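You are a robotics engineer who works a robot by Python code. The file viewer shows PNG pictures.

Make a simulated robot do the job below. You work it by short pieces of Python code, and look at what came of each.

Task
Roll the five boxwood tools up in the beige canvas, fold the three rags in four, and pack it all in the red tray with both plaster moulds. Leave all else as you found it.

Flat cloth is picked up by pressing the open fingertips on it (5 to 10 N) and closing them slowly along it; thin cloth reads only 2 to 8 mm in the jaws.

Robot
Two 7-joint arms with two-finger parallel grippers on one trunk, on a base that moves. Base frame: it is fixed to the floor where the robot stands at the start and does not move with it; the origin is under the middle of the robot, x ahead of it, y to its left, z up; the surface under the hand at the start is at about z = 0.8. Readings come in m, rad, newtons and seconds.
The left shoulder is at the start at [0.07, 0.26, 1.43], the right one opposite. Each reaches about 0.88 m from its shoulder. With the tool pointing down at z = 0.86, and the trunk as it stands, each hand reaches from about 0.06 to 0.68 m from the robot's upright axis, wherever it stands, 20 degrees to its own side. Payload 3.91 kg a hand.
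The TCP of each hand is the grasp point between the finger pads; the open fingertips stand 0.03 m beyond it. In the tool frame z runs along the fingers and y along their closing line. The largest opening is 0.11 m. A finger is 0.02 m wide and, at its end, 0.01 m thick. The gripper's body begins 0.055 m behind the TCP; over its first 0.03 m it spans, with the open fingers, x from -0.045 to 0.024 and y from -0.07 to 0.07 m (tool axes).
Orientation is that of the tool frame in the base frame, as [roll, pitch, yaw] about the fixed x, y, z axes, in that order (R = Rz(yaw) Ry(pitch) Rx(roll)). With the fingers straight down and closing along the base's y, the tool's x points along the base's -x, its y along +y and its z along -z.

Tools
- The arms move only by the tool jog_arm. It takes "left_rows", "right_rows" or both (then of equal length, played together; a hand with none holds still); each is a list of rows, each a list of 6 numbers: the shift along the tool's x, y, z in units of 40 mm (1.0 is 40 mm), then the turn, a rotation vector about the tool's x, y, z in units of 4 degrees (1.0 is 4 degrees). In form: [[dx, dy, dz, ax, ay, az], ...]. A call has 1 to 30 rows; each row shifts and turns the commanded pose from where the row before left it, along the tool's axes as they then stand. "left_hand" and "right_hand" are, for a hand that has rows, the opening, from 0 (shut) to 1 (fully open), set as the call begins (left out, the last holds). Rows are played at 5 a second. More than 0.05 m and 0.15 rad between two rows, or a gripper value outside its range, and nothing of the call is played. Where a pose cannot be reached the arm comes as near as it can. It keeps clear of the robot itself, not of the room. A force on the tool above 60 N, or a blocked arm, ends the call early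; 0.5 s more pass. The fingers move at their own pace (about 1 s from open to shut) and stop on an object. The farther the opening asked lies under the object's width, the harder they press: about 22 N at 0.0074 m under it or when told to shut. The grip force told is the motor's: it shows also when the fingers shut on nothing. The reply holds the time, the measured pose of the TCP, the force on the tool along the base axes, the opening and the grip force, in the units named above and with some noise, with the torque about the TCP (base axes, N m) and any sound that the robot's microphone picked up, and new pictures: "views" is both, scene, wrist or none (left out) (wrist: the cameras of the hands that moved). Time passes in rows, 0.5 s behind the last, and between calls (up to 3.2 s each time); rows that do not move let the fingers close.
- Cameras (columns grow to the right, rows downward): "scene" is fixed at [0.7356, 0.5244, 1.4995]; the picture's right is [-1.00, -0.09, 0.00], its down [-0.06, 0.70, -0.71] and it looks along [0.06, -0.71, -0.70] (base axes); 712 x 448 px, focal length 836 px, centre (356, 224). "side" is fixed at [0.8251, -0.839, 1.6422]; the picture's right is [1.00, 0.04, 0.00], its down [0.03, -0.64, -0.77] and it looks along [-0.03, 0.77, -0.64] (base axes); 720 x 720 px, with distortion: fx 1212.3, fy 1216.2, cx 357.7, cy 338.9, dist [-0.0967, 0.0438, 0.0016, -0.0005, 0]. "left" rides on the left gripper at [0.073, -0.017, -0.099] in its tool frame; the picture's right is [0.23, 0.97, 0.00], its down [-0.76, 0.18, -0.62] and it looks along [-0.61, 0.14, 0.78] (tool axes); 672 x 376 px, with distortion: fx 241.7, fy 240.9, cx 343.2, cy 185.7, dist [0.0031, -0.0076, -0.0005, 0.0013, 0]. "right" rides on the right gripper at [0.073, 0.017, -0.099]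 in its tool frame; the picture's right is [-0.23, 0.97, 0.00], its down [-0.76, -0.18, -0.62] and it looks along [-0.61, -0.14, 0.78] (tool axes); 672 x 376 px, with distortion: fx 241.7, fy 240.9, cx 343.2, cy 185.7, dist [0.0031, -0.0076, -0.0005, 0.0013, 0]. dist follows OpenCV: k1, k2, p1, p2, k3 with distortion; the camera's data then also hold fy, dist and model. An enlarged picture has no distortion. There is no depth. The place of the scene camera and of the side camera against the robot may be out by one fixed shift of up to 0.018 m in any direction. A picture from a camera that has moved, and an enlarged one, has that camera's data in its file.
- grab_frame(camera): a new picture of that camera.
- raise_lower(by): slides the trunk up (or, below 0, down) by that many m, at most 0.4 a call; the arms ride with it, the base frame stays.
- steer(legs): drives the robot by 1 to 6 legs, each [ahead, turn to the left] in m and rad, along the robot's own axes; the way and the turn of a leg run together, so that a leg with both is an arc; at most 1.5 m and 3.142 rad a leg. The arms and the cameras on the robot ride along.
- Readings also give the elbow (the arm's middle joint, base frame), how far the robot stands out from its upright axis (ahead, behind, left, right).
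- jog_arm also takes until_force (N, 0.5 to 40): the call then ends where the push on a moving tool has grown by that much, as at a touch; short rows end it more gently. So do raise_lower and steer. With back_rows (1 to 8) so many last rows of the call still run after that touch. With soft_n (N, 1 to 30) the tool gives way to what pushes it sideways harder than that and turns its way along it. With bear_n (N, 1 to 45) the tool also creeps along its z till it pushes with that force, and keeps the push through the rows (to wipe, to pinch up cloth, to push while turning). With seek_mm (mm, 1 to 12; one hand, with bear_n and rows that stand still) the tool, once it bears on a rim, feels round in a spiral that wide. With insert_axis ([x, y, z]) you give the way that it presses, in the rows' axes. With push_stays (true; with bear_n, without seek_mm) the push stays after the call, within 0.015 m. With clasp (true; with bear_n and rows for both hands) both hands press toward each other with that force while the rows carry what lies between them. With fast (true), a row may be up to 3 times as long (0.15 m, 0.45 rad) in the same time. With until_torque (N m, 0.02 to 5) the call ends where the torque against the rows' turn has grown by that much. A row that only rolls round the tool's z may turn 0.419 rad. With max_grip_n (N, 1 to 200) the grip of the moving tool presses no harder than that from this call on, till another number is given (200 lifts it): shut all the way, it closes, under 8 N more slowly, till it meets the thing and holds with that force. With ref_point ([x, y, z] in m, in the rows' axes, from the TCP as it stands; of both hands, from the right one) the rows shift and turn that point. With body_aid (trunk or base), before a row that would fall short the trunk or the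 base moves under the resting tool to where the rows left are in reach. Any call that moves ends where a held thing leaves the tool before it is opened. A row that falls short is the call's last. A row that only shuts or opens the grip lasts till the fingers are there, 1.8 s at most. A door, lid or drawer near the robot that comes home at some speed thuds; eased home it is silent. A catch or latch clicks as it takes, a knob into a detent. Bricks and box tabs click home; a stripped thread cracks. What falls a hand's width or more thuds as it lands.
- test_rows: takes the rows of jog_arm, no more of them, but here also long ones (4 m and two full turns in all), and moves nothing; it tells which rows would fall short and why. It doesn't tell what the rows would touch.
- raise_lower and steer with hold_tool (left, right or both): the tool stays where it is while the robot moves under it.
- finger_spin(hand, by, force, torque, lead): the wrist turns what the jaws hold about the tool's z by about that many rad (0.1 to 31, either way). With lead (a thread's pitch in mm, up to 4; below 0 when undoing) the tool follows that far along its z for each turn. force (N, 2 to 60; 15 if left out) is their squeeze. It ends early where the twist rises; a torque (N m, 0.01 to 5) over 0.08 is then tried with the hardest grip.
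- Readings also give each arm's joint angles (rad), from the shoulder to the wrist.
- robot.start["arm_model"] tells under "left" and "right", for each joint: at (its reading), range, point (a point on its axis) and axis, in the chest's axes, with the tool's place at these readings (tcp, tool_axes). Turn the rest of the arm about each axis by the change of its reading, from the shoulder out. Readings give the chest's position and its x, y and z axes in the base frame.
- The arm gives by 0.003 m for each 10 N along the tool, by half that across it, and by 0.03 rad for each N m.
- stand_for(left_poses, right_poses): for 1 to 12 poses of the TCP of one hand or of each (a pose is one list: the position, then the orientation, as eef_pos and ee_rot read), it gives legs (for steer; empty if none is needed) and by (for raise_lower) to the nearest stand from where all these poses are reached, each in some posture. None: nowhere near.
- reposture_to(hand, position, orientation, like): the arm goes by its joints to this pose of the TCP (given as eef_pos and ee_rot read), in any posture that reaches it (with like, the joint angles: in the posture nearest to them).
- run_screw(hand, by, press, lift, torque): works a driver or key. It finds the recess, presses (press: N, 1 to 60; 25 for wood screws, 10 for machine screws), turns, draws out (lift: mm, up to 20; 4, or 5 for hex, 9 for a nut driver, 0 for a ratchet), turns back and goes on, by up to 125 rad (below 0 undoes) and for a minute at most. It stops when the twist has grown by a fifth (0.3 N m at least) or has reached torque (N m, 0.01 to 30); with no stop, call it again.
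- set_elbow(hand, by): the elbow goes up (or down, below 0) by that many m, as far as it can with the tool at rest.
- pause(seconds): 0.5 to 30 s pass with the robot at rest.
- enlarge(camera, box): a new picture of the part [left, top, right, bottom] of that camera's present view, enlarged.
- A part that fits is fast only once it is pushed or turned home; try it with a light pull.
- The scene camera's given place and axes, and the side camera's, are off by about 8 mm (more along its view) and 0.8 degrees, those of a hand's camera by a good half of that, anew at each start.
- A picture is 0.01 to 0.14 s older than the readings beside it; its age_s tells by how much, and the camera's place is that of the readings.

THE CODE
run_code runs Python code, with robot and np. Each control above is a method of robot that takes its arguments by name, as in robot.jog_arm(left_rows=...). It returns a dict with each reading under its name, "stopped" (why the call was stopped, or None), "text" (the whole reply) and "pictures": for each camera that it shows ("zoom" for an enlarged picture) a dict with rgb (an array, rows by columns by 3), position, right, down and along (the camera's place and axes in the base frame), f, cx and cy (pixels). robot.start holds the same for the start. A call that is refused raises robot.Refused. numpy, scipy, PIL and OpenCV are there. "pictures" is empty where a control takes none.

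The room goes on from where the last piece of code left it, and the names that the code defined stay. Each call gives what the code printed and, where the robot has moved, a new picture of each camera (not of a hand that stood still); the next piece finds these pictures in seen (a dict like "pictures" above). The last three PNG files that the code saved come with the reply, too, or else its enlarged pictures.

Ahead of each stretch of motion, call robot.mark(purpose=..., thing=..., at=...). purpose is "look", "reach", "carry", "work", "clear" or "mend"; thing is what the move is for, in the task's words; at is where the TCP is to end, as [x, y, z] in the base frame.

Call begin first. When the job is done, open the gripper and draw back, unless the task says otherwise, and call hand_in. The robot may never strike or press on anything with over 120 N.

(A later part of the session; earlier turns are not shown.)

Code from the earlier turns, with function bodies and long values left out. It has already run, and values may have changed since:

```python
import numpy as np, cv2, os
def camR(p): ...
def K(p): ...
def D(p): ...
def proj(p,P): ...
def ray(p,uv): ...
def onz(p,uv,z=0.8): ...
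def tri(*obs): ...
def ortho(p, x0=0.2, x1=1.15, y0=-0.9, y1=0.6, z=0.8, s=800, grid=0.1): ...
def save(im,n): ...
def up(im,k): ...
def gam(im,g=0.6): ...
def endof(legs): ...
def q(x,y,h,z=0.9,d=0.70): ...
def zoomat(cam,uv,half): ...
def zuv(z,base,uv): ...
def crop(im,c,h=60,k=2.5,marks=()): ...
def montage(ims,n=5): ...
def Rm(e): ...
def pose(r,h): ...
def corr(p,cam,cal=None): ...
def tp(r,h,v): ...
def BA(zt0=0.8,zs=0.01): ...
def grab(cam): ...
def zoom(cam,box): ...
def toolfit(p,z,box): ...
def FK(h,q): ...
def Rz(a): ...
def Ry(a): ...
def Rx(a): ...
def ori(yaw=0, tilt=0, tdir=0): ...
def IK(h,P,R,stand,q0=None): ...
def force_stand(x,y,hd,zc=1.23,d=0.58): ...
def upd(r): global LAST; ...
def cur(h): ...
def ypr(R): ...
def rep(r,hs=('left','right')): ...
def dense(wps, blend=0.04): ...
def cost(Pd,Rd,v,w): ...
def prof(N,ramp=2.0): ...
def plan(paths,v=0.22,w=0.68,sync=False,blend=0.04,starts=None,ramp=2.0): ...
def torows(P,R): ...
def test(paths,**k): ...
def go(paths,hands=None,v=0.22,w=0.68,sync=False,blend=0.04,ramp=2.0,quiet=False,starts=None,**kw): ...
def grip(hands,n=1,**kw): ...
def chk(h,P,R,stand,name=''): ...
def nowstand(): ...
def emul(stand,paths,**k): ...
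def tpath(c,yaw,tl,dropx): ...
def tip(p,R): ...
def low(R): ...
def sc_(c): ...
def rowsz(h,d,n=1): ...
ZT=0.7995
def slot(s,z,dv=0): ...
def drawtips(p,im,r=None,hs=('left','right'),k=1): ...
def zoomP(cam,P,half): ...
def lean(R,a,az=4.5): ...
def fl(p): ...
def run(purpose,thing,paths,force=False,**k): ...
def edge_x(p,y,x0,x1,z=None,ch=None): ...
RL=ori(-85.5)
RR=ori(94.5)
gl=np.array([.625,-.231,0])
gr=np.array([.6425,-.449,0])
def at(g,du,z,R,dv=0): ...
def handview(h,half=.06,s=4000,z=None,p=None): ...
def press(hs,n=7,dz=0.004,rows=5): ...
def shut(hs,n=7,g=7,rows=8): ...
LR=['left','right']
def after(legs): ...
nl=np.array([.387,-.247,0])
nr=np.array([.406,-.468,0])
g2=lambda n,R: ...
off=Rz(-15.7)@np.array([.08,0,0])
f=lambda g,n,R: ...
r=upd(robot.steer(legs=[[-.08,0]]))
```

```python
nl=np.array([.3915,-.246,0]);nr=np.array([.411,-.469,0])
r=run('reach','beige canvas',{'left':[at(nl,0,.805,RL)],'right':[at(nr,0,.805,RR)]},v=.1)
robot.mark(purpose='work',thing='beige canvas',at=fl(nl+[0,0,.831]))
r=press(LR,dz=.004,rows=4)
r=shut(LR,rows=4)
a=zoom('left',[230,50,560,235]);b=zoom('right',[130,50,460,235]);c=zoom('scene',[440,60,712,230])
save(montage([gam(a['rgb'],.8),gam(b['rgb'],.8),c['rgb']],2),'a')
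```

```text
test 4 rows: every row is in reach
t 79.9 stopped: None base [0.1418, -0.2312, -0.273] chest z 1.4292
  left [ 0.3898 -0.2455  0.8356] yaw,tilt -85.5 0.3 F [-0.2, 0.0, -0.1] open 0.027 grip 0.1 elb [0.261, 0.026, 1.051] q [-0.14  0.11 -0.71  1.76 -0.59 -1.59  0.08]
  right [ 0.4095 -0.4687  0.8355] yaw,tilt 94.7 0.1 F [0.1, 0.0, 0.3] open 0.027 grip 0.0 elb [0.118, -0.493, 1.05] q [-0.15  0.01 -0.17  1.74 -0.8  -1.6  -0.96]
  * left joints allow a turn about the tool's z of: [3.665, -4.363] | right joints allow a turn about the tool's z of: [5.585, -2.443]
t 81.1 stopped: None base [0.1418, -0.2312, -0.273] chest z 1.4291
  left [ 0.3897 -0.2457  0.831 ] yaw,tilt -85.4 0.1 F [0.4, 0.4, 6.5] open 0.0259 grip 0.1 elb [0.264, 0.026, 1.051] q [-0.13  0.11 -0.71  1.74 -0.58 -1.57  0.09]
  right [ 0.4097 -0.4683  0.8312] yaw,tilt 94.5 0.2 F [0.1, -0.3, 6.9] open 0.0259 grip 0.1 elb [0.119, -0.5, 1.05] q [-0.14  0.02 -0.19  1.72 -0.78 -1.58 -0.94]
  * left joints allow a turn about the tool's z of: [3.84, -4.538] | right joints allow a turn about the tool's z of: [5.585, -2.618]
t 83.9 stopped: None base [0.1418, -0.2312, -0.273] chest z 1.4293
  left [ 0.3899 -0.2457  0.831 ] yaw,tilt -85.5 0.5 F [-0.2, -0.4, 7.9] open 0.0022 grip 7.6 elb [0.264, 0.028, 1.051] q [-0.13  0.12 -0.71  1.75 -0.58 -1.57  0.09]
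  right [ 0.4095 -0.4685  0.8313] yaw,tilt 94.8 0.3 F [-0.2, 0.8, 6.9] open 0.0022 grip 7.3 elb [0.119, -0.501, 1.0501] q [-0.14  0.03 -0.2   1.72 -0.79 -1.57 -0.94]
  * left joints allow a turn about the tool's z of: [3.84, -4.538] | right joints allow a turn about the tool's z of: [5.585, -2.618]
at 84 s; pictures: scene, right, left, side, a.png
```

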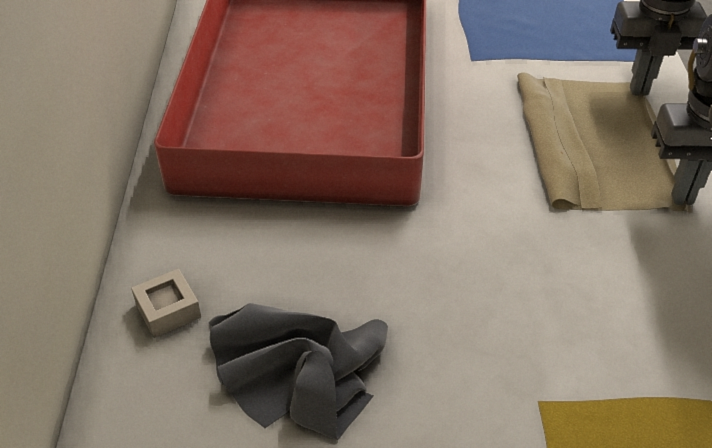

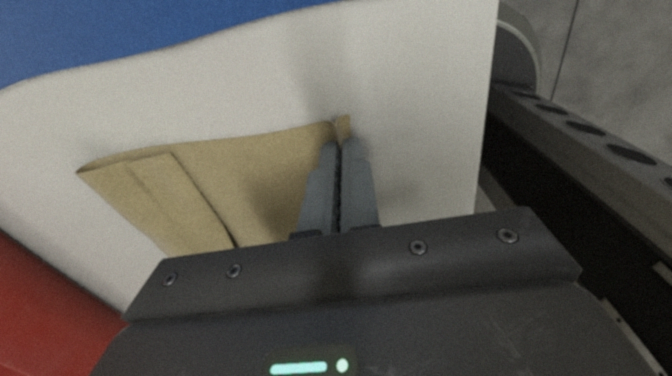

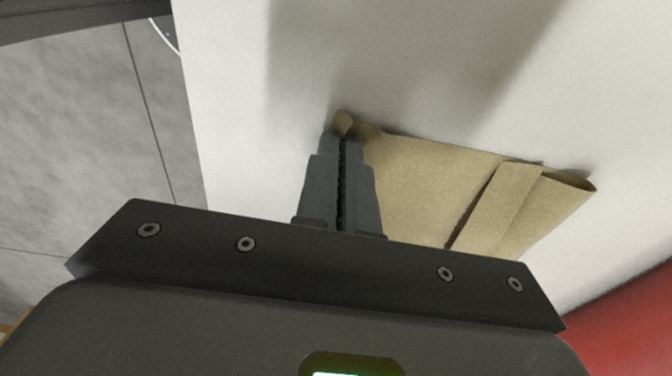

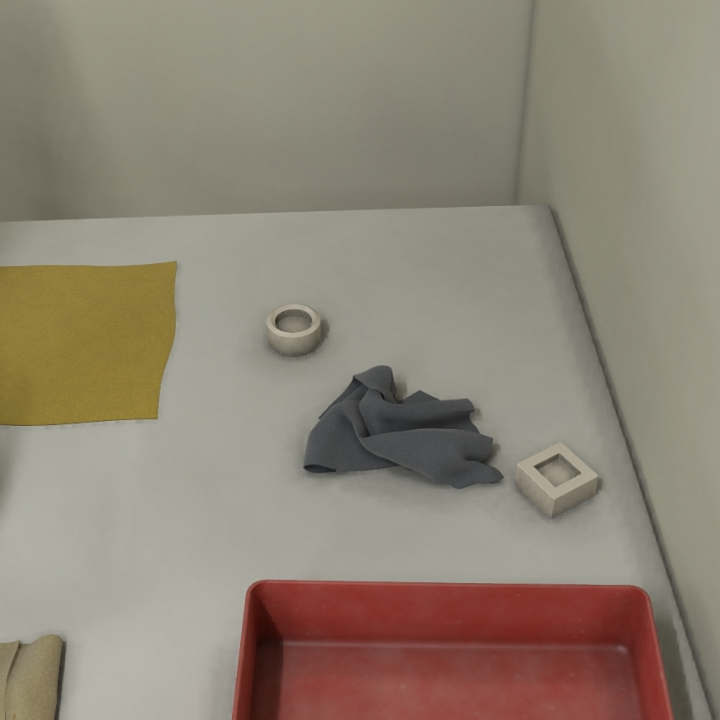

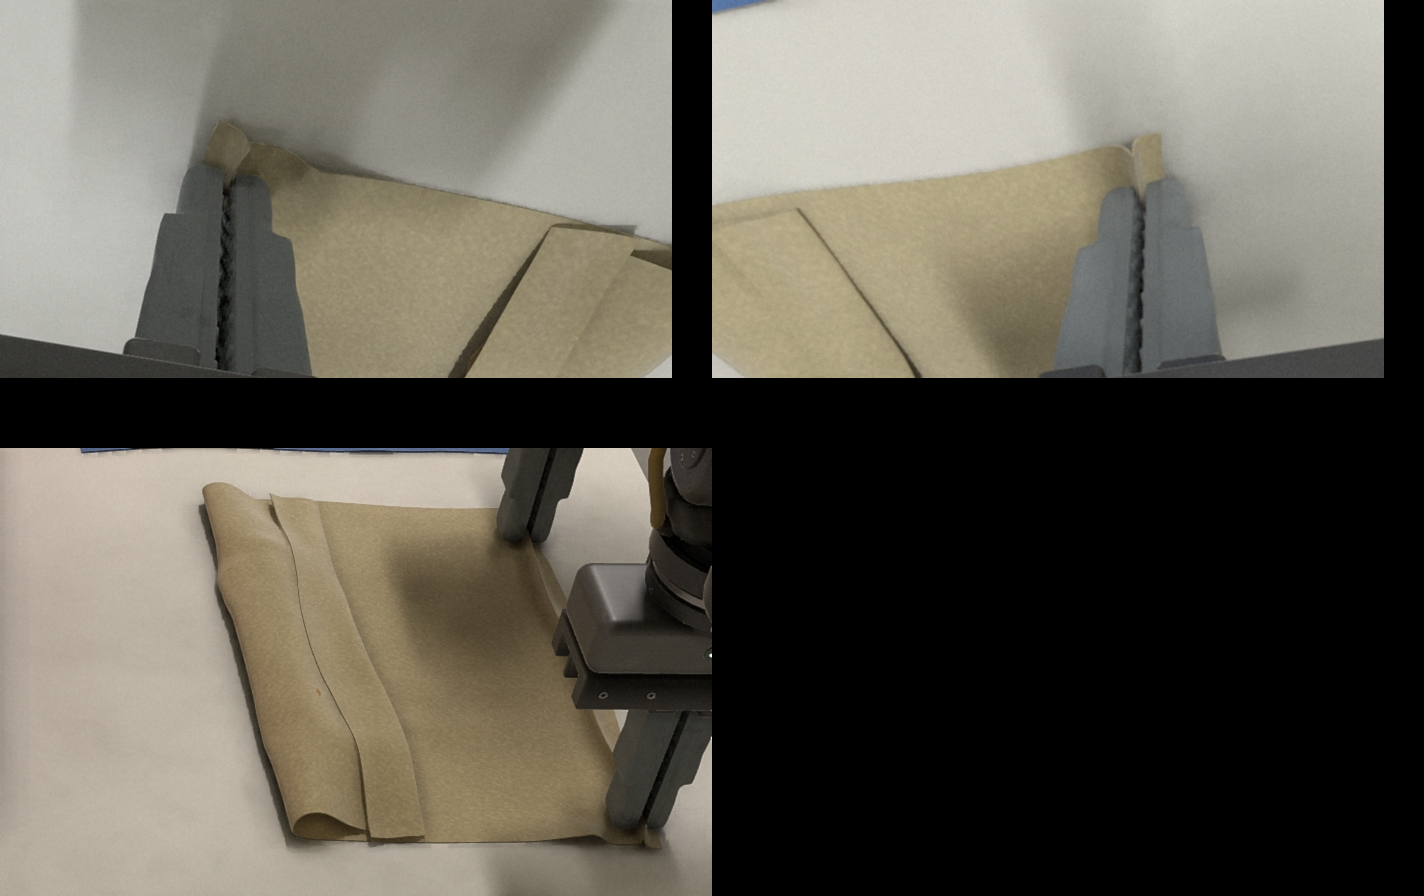

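```python
f=lambda n,R:[at(n,.012,.835,R),at(n,.05,.885,R),at(n,.112,.908,R),at(n,.17,.885,lean(R,-6)),at(n,.198,.838,lean(R,-12)),at(n,.192,.810,lean(R,-12))]
r=run('work','beige canvas',{'left':f(nl,RL),'right':f(nr,RR)},sync=True,v=.09,blend=.03)
a=zoom('left',[130,20,460,205]);b=zoom('right',[230,20,560,205]);c=zoom('scene',[440,60,712,230])
save(montage([gam(a['rgb'],.8),gam(b['rgb'],.8),c['rgb']],2),'a')
```

```text
test 19 rows: left hand would fall short: row 7 (row 7: the arm would meet the robot's body; short by 0.008 m and 0.0 rad; another posture of the arm reaches the last pose; with body_aid the robot looks for a place from which the rows are in reach)
Traceback (most recent call last):
  File "code45", line 2, in <module>
    r=run('work','beige canvas',{'left':f(nl,RL),'right':f(nr,RR)},sync=True,v=.09,blend=.03)
  File "code27", line 4, in run
    if 'every row' not in t and not force: raise RuntimeError('not in reach')
                                           ^^^^^^^^^^^^^^^^^^^^^^^^^^^^^^^^^^
RuntimeError: not in reach
at 84 s; pictures: scene, side
```

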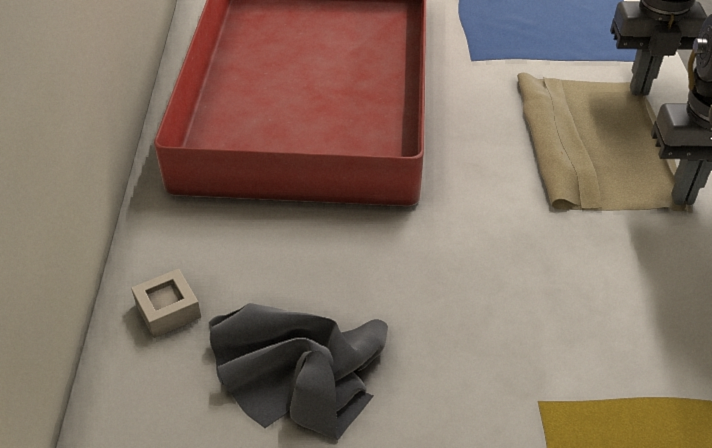

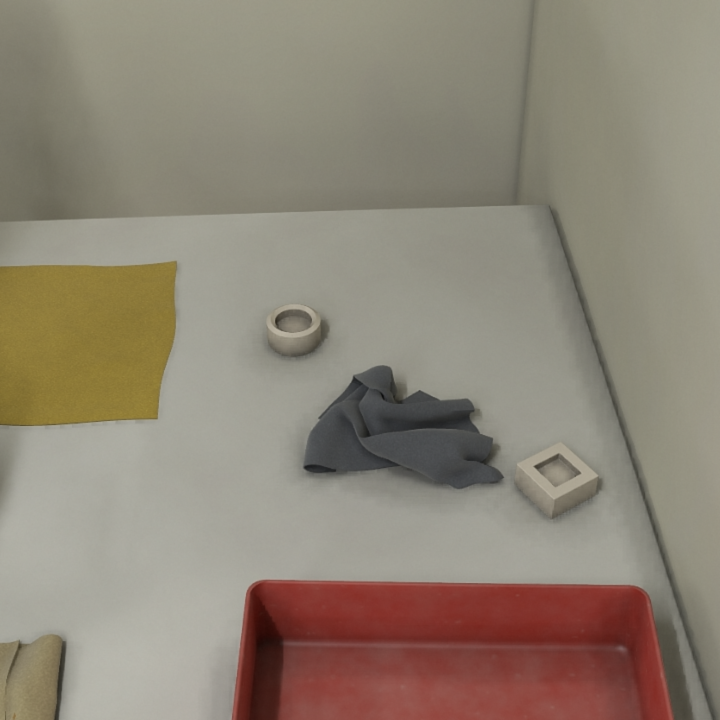

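```python
f=lambda n,R:[at(n,.012,.835,lean(R,4)),at(n,.05,.885,lean(R,9)),at(n,.112,.908,lean(R,8)),at(n,.17,.885,lean(R,0)),at(n,.198,.838,lean(R,-8)),at(n,.192,.810,lean(R,-10))]
r=run('work','beige canvas',{'left':f(nl,RL),'right':f(nr,RR)},sync=True,v=.09,blend=.03)
a=zoom('left',[130,20,460,205]);b=zoom('right',[230,20,560,205]);c=zoom('scene',[440,60,712,230])
save(montage([gam(a['rgb'],.8),gam(b['rgb'],.8),c['rgb']],2),'a')
```

```text
test 19 rows: left hand would fall short: row 7, 8, 9, 10, 11 (row 7: the arm would meet the robot's body; short by 0.013 m and 0.0 rad; another posture of the arm reaches the last pose; with body_aid the robot looks for a place from which the rows are in reach)
Traceback (most recent call last):
  File "code46", line 2, in <module>
    r=run('work','beige canvas',{'left':f(nl,RL),'right':f(nr,RR)},sync=True,v=.09,blend=.03)
  File "code27", line 4, in run
    if 'every row' not in t and not force: raise RuntimeError('not in reach')
                                           ^^^^^^^^^^^^^^^^^^^^^^^^^^^^^^^^^^
RuntimeError: not in reach
at 84 s; pictures: scene, side
```

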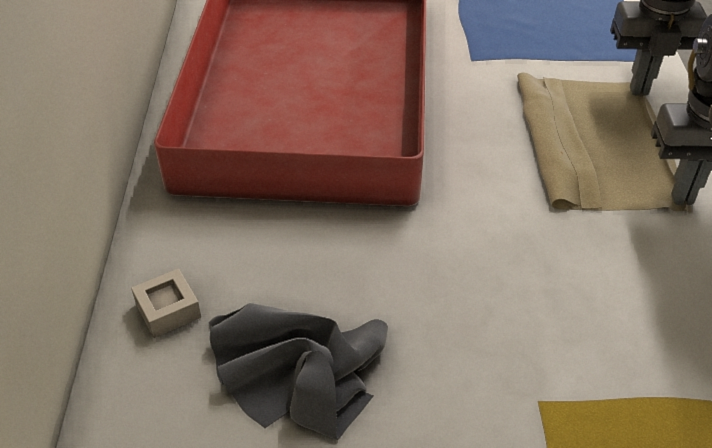

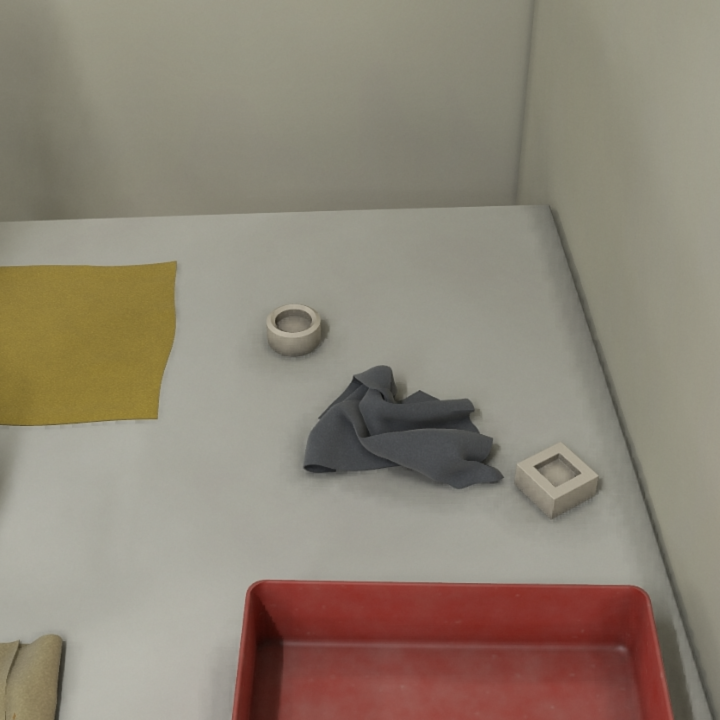

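```python
for l1,zt in((-3,.908),(-6,.908),(0,.895),(-4,.895),(-9,.9)):
    f=lambda n,R:[at(n,.014,.835,lean(R,l1/2)),at(n,.055,zt-.025,lean(R,l1)),at(n,.112,zt,lean(R,l1)),at(n,.17,.883,lean(R,min(l1,-5))),at(n,.198,.838,lean(R,-10)),at(n,.192,.810,lean(R,-10))]
    paths={'left':f(nl,RL),'right':f(nr,RR)}
    if 'every row' in test(paths,sync=True,v=.09,blend=.03): break
print(l1,zt)
r=run('work','beige canvas',paths,sync=True,v=.09,blend=.03)
a=zoom('left',[130,20,460,205]);b=zoom('right',[230,20,560,205]);c=zoom('scene',[440,60,712,230])
save(montage([gam(a['rgb'],.8),gam(b['rgb'],.8),c['rgb']],2),'a')
```

```text
test 19 rows: every row is in reach
-3 0.908
test 19 rows: every row is in reach
t 89.6 stopped: None base [0.1418, -0.2312, -0.273] chest z 1.4289
  left [ 0.5882 -0.2307  0.8365] yaw,tilt -85.5 10.1 F [0.2, -1.6, 0.2] open 0.0022 grip 7.1 elb [0.353, -0.078, 1.064] q [ 0.16 -0.12 -0.25  1.36  0.16 -1.69 -1.1 ]
  right [ 0.6078 -0.4549  0.8369] yaw,tilt 94.2 10.2 F [-0.1, 1.4, 0.0] open 0.0022 grip 6.5 elb [0.347, -0.491, 1.11] q [ 0.47 -0.15 -0.29  0.9  -0.28 -1.57 -1.31]
  * left joints allow a turn about the tool's z of: [3.316, -1.745] | right joints allow a turn about the tool's z of: [0.873, -2.793]
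at 90 s; pictures: scene, right, left, side, a.png
```

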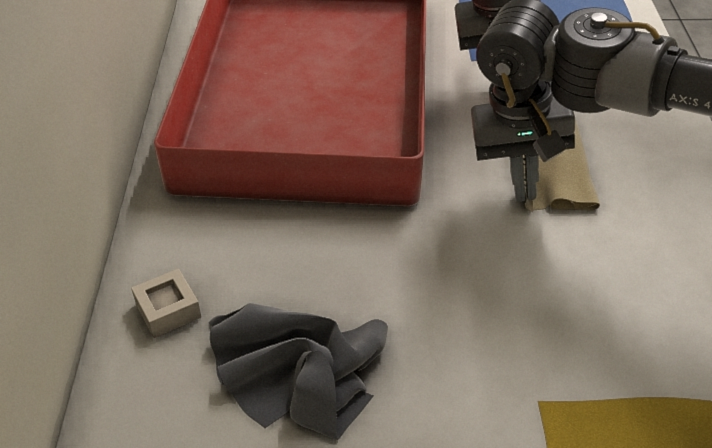

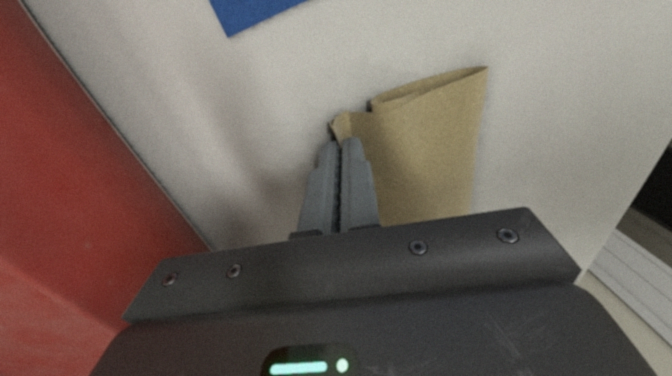

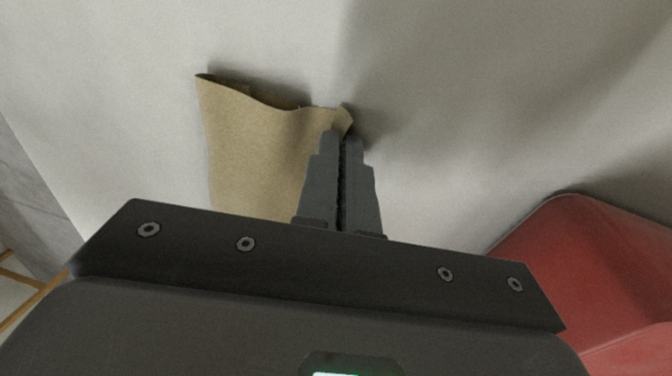

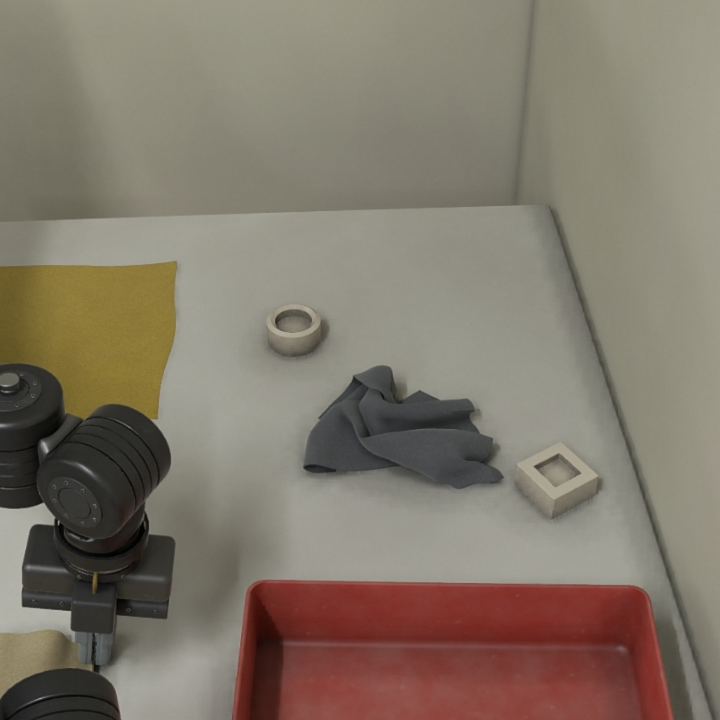

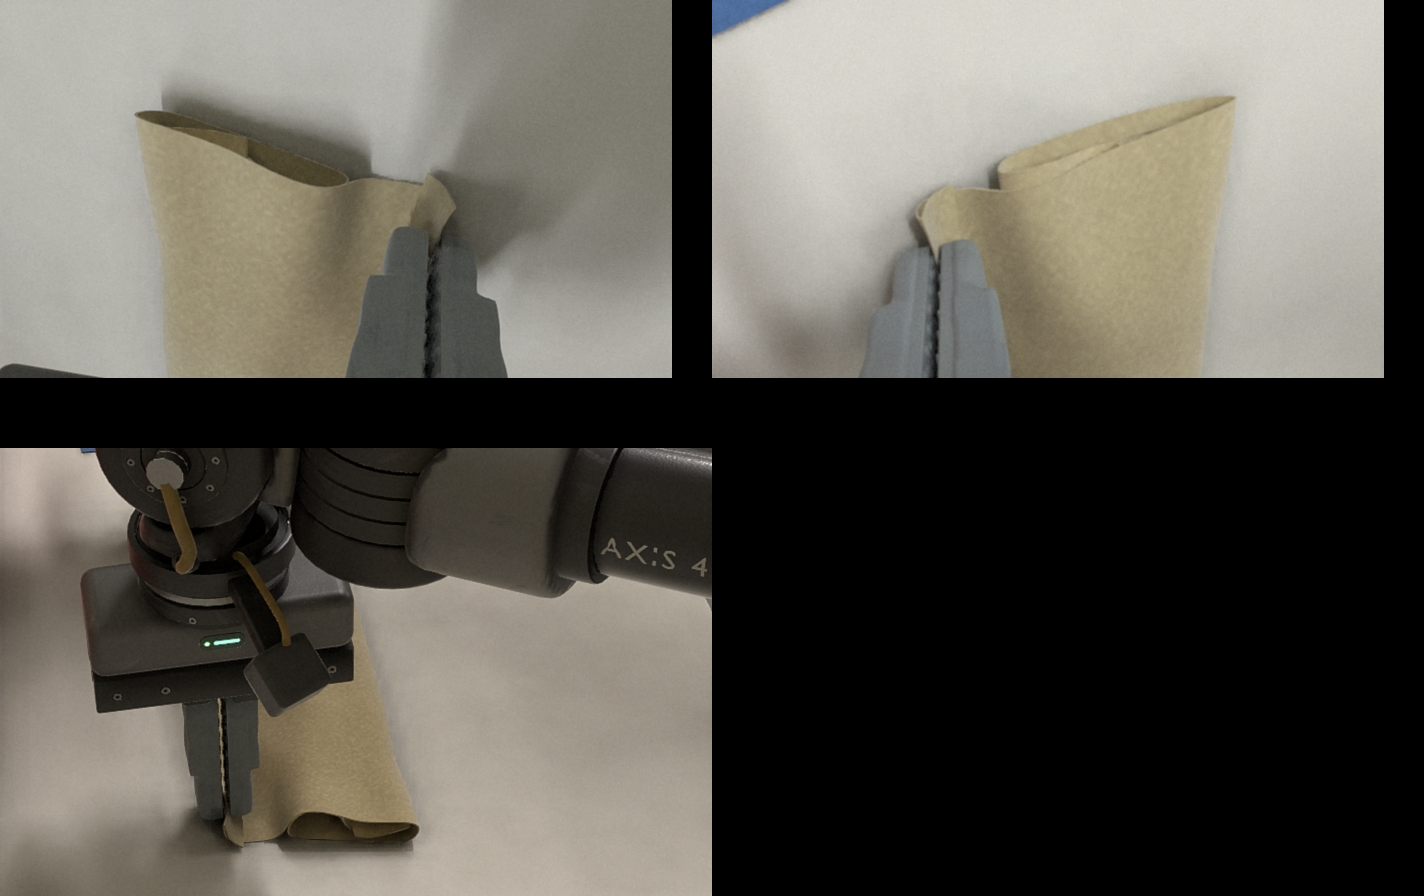

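```python
f=lambda n,R:[at(n,.208,.808,lean(R,-5))]
r=run('work','beige canvas',{'left':f(nl,RL),'right':f(nr,RR)},sync=True,v=.03)
c0=zoom('scene',[440,60,712,230])
robot.mark(purpose='clear',thing='beige canvas',at=fl(cur('left')[0]))
r=grip({'left':.02,'right':.02},n=2)
a=zoom('left',[130,20,460,205]);b=zoom('right',[230,20,560,205]);c=zoom('scene',[440,60,712,230])
save(montage([gam(a['rgb'],.8),gam(b['rgb'],.8),c0['rgb'],c['rgb']],2),'a')
```

```text
test 4 rows: every row is in reach
t 90.9 stopped: None base [0.1418, -0.2312, -0.273] chest z 1.4288
  left [ 0.6014 -0.2285  0.8374] yaw,tilt -85.5 5.0 F [-0.2, -0.9, 0.1] open 0.0022 grip 6.8 elb [0.355, -0.067, 1.062] q [ 0.16 -0.09 -0.3   1.38  0.17 -1.63 -1.07]
  right [ 0.621  -0.4514  0.8371] yaw,tilt 94.5 4.9 F [-0.1, 0.4, 0.5] open 0.0022 grip 6.7 elb [0.341, -0.494, 1.106] q [ 0.45 -0.14 -0.34  0.94 -0.27 -1.49 -1.29]
  * left joints allow a turn about the tool's z of: [4.712, -1.571] | right joints allow a turn about the tool's z of: [0.698, -3.84]
t 91.8 stopped: None base [0.1418, -0.2312, -0.273] chest z 1.4288
  left [ 0.6012 -0.2284  0.8374] yaw,tilt -85.5 5.0 F [0.0, -0.3, 0.0] open 0.02 grip 0.1 elb [0.354, -0.067, 1.062] q [ 0.16 -0.09 -0.3   1.38  0.17 -1.63 -1.07]
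  right [ 0.6208 -0.4524  0.8371] yaw,tilt 94.5 4.9 F [-0.1, 0.0, 0.4] open 0.02 grip 0.0 elb [0.341, -0.494, 1.106] q [ 0.45 -0.14 -0.33  0.94 -0.27 -1.49 -1.29]
  * left joints allow a turn about the tool's z of: [4.712, -1.571] | right joints allow a turn about the tool's z of: [0.698, -3.84]
at 92 s; pictures: scene, right, left, side, a.png
```

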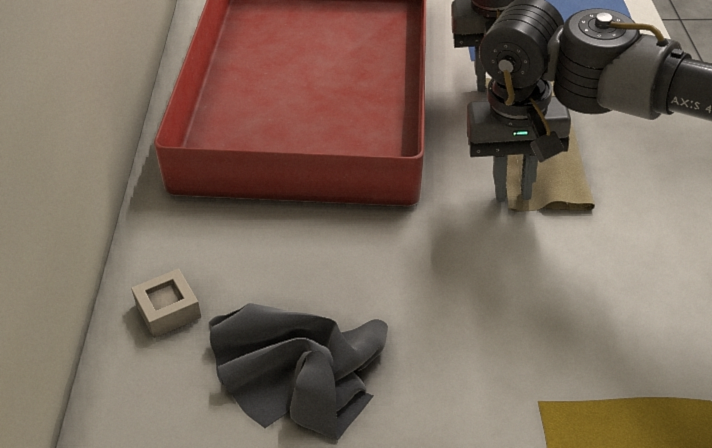

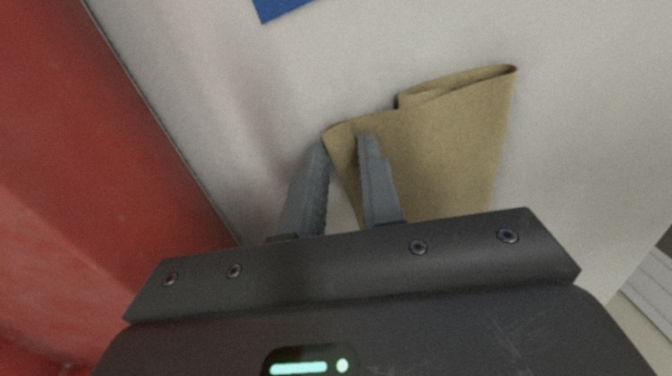

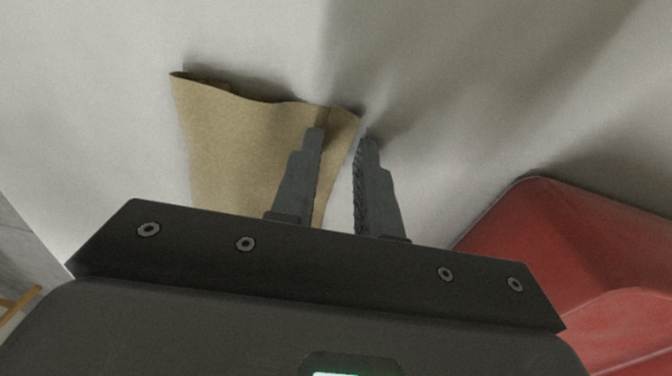

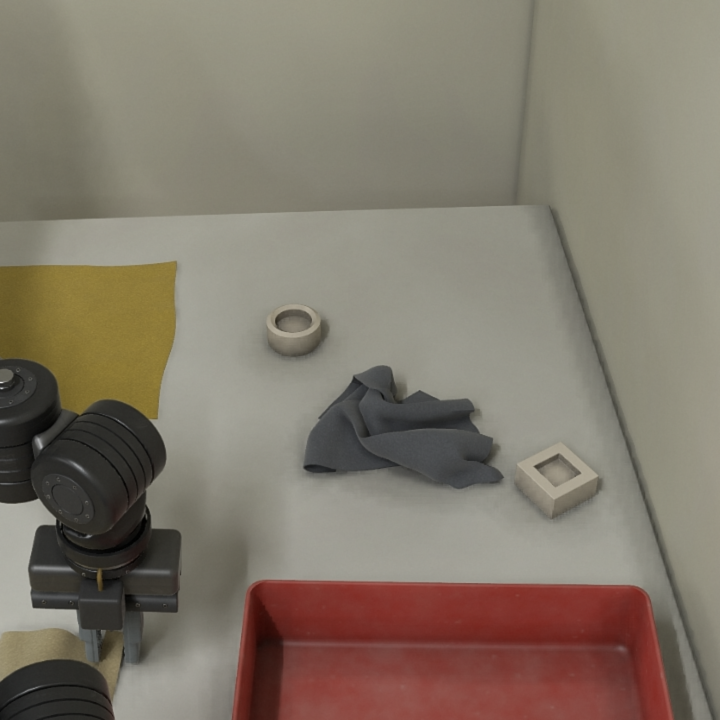

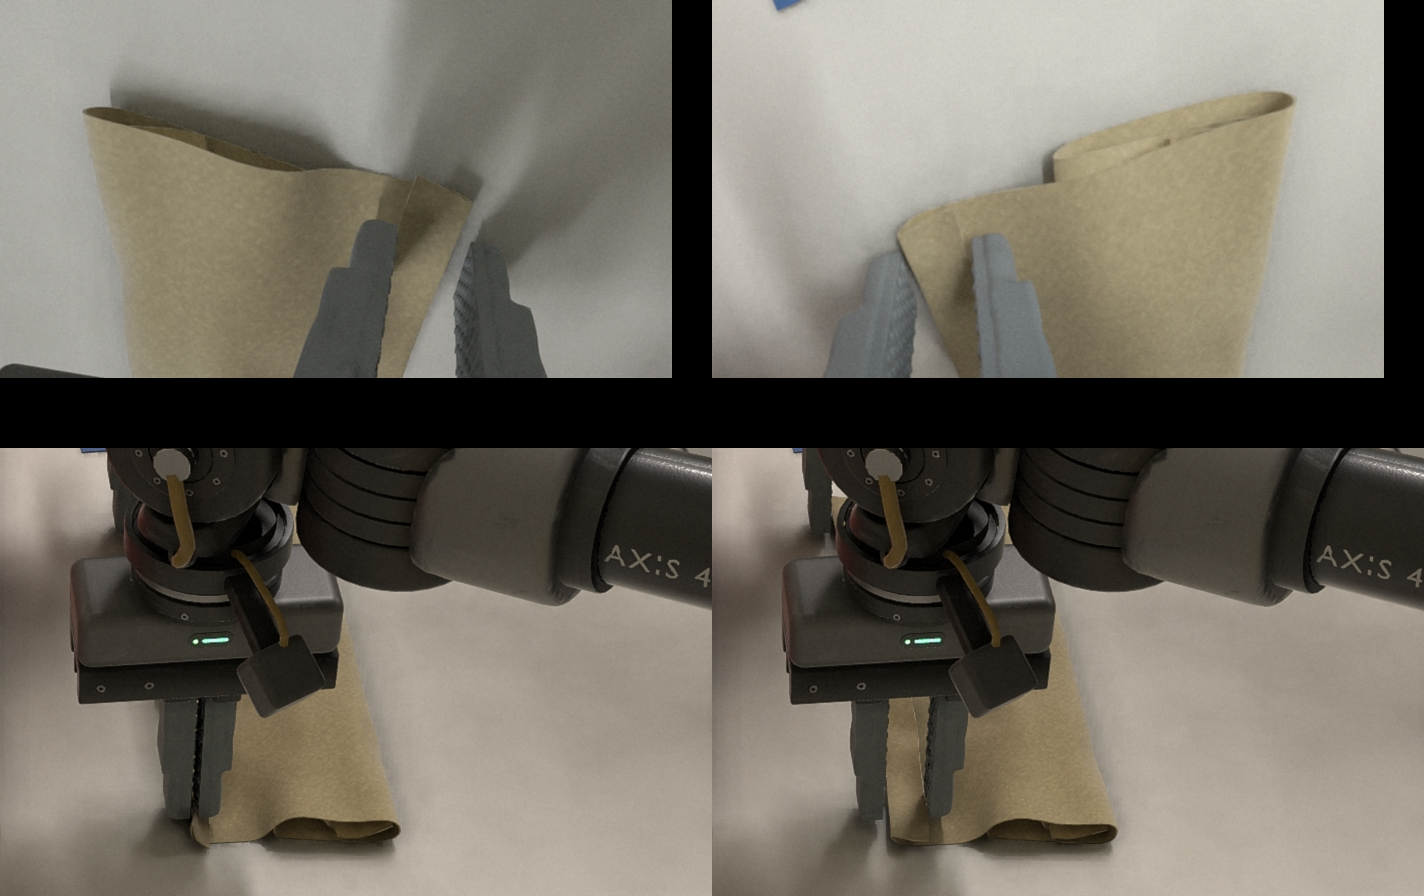

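```python
Pl,Rl=cur('left');Pr,Rr=cur('right')
paths={'left':[(Pl+[0,0,.06],Rl),([.57,-.13,.93],RL)],'right':[(Pr+[0,0,.06],Rr),tip([.54,-.338,.87],RR)]}
test(paths)
robot.mark(purpose='reach',thing='beige canvas',at=[.54,-.338,.90])
r=go(paths,hands={'left':.026,'right':.03})
c=zoom('scene',[440,60,712,230]);rc=grab('right');lc=grab('left')
save(montage([c['rgb'],ortho(rc,.44,.68,-.52,-.18,ZT+.01,2000,.02),ortho(lc,.44,.68,-.52,-.18,ZT+.01,2000,.02),ortho(c,.44,.68,-.52,-.18,ZT+.01,2000,.02)],2),'a')
```

```text
test 6 rows: every row is in reach
t 95.9 stopped: None base [0.1418, -0.2312, -0.275] chest z 1.4295
  left [ 0.5704 -0.1302  0.9304] yaw,tilt -85.3 0.3 F [-0.2, -0.2, -0.1] open 0.0263 grip 0.2 elb [0.303, 0.013, 1.051] q [-0.04  0.07 -0.25  1.95  0.2  -1.9  -1.16]
  right [ 0.5403 -0.3377  0.9012] yaw,tilt 94.4 0.1 F [0.0, -0.2, 0.3] open 0.03 grip 0.1 elb [0.466, -0.549, 1.237] q [ 1.05 -0.03 -1.77  1.32 -1.26 -0.46  0.99]
  * left joints allow a turn about the tool's z of: [2.094, -0.349] | right joints allow a turn about the tool's z of: [2.094, -4.363]
at 96 s; pictures: scene, right, left, side, a.png
```

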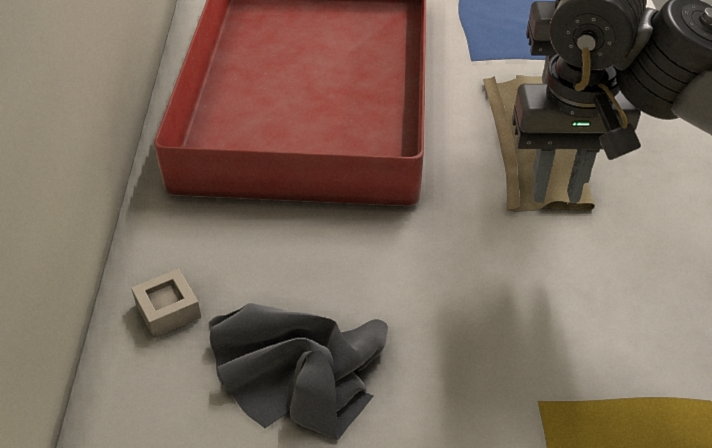

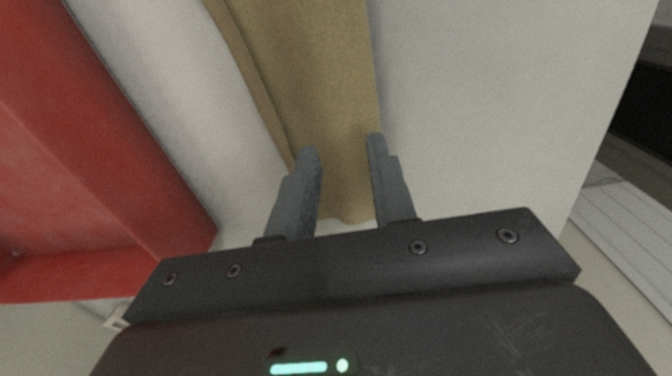

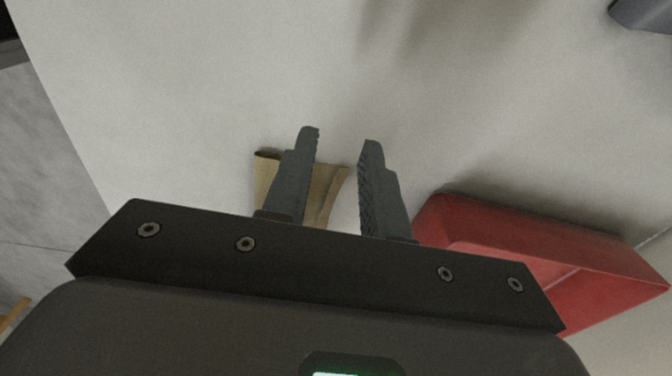

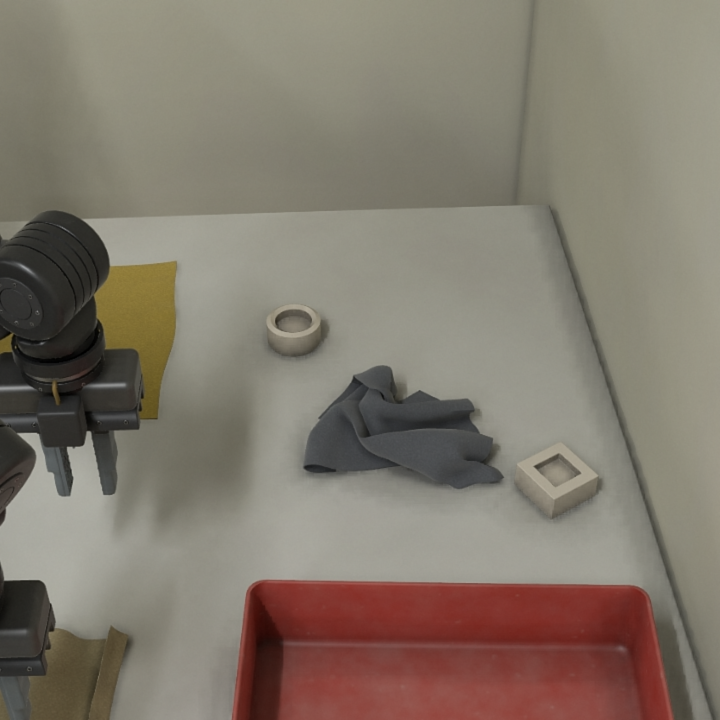

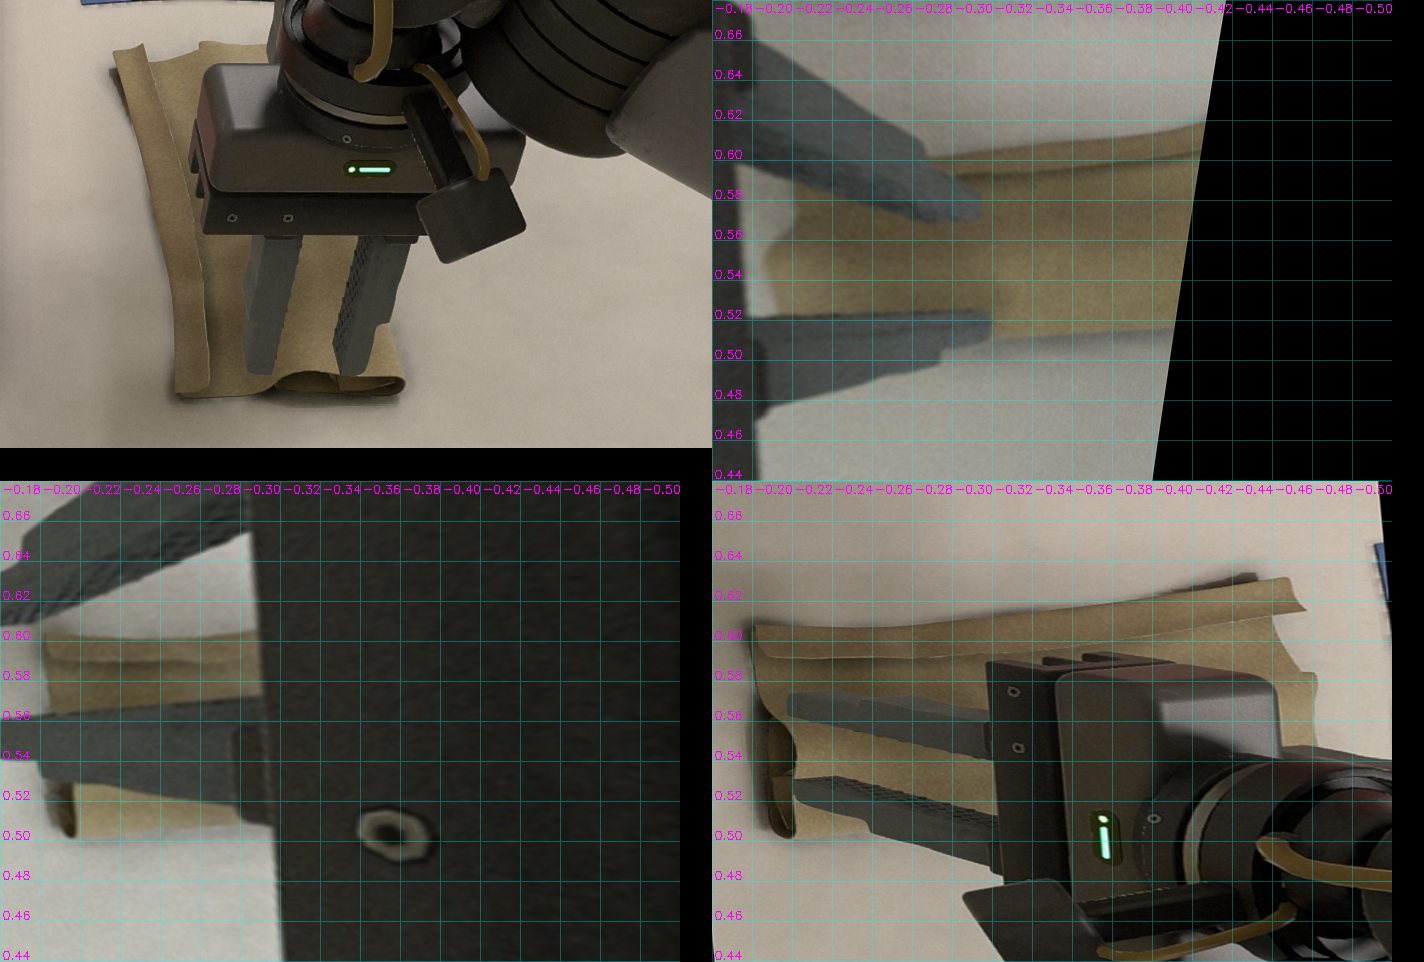

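```python
gc=np.array([.541,-.338,0])
r=run('reach','beige canvas',{'right':[at(gc,0,.804,RR)]},v=.07,hands={'right':.084})
robot.mark(purpose='work',thing='beige canvas',at=fl(cur('right')[0]))
r=grip({'right':0},max_grip_n=7)
a=zoom('right',[200,40,490,235]);b=zoom('left',[200,100,420,235]);c=zoom('scene',[440,60,712,230])
save(montage([gam(a['rgb'],.8),gam(b['rgb'],.8),c['rgb']],2),'a')
```

```text
test 7 rows: every row is in reach
t 97.6 stopped: None base [0.1418, -0.2312, -0.273] chest z 1.4295
  right [ 0.5409 -0.3376  0.8338] yaw,tilt 94.4 0.2 F [0.0, 0.2, 0.0] open 0.084 grip 0.0 elb [0.447, -0.527, 1.205] q [ 0.95 -0.08 -1.84  1.08 -1.09 -0.44  0.78]
  * right joints allow a turn about the tool's z of: [3.84, -4.189]
t 102.2 stopped: None base [0.1418, -0.2312, -0.273] chest z 1.4295
  right [ 0.5408 -0.3376  0.8339] yaw,tilt 94.6 0.1 F [-0.3, 0.1, 0.9] open 0.03 grip 6.0 elb [0.447, -0.527, 1.205] q [ 0.95 -0.08 -1.84  1.08 -1.09 -0.44  0.78]
  * right joints allow a turn about the tool's z of: [3.84, -4.189]
at 104 s; pictures: scene, right, side, a.png
```

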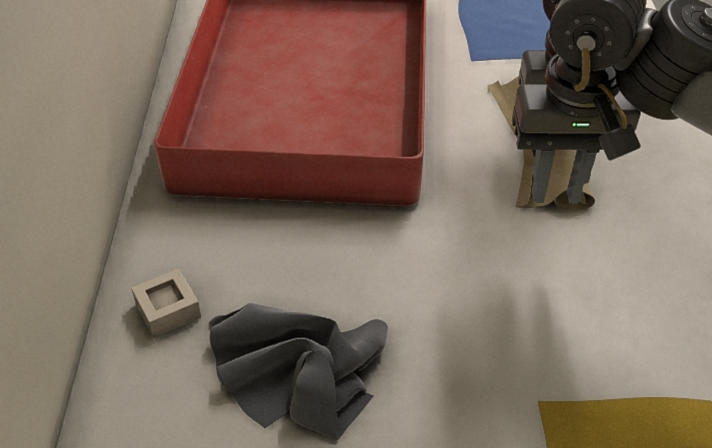

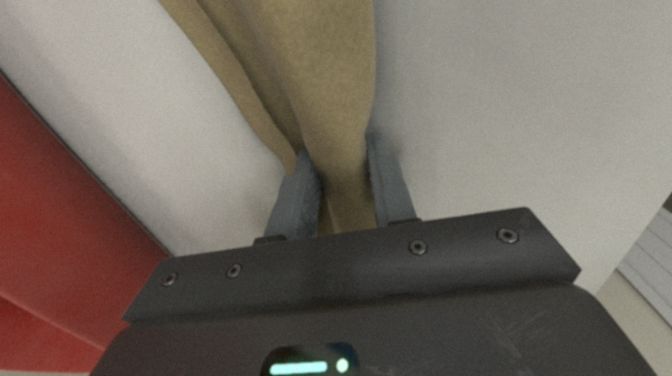

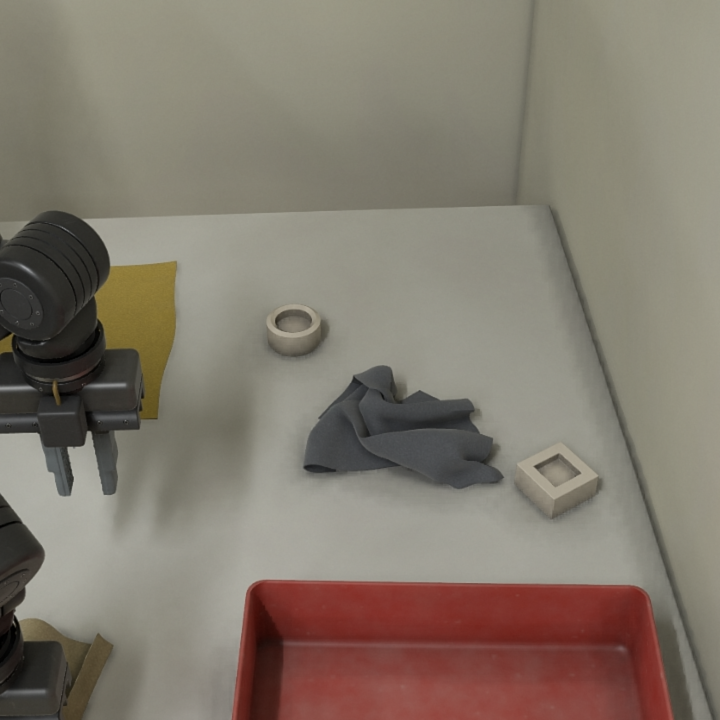

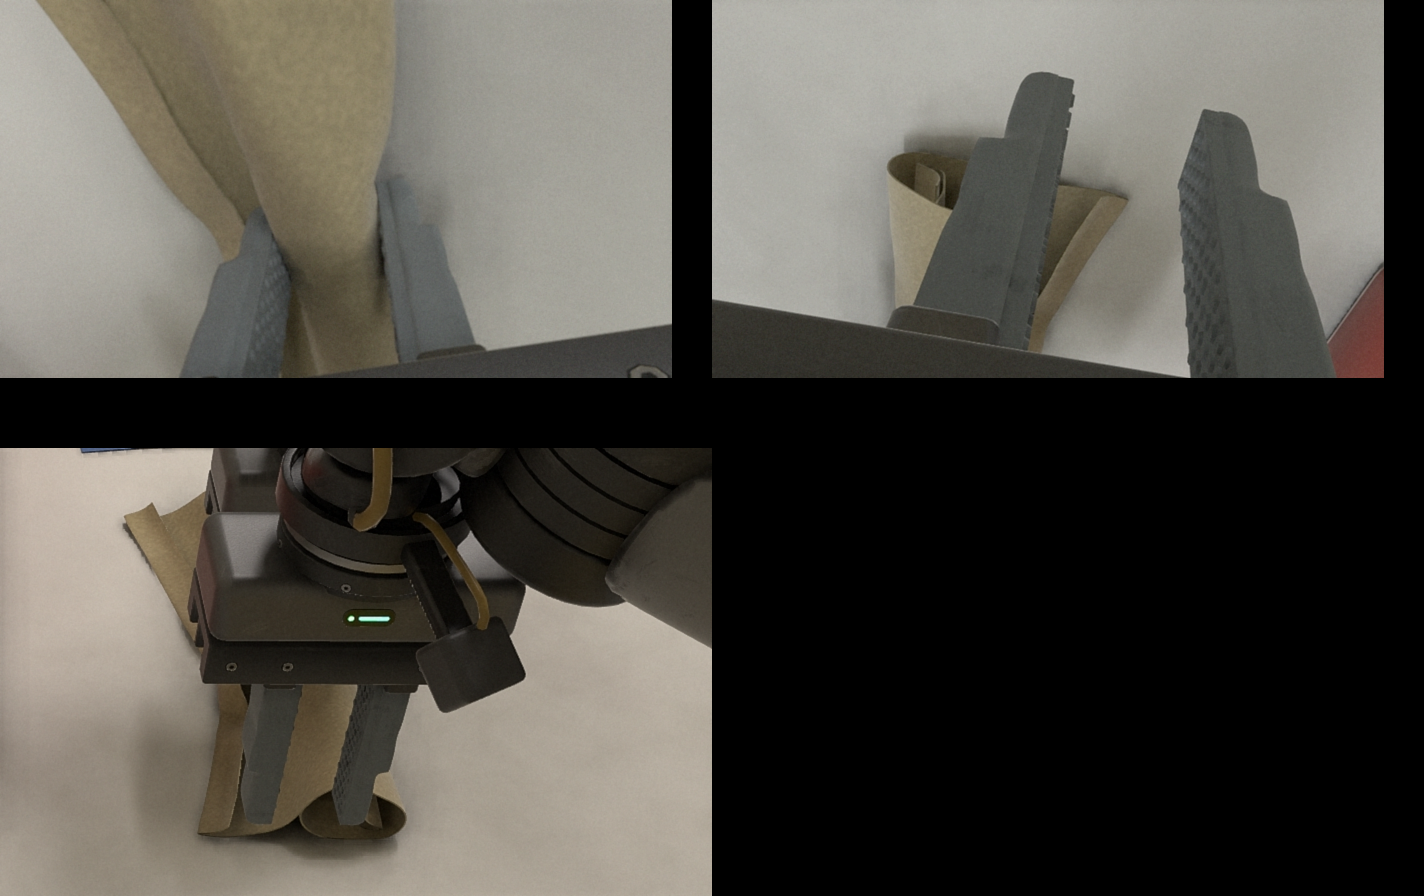

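```python
r=run('work','beige canvas',{'right':[at(gc,0,.855,RR)]},v=.06,hands={'right':0},max_grip_n=10)
a=zoom('right',[200,40,490,235]);b=zoom('left',[200,100,420,235]);c=zoom('scene',[440,40,712,230]);d=zoom('side',[0,540,180,720])
save(montage([gam(a['rgb'],.8),gam(b['rgb'],.8),c['rgb'],cv2.resize(d['rgb'],(448,448))],2),'a')
```

```text
test 6 rows: every row is in reach
t 107.8 stopped: None base [0.1418, -0.2312, -0.273] chest z 1.4295
  right [ 0.5403 -0.3387  0.8848] yaw,tilt 94.6 0.1 F [-0.3, -0.1, -0.8] open 0.0292 grip 9.9 elb [0.46, -0.546, 1.227] q [ 1.02 -0.04 -1.77  1.27 -1.23 -0.48  0.93]
  * right joints allow a turn about the tool's z of: [2.269, -4.363]
at 110 s; pictures: scene, right, side, a.png
```

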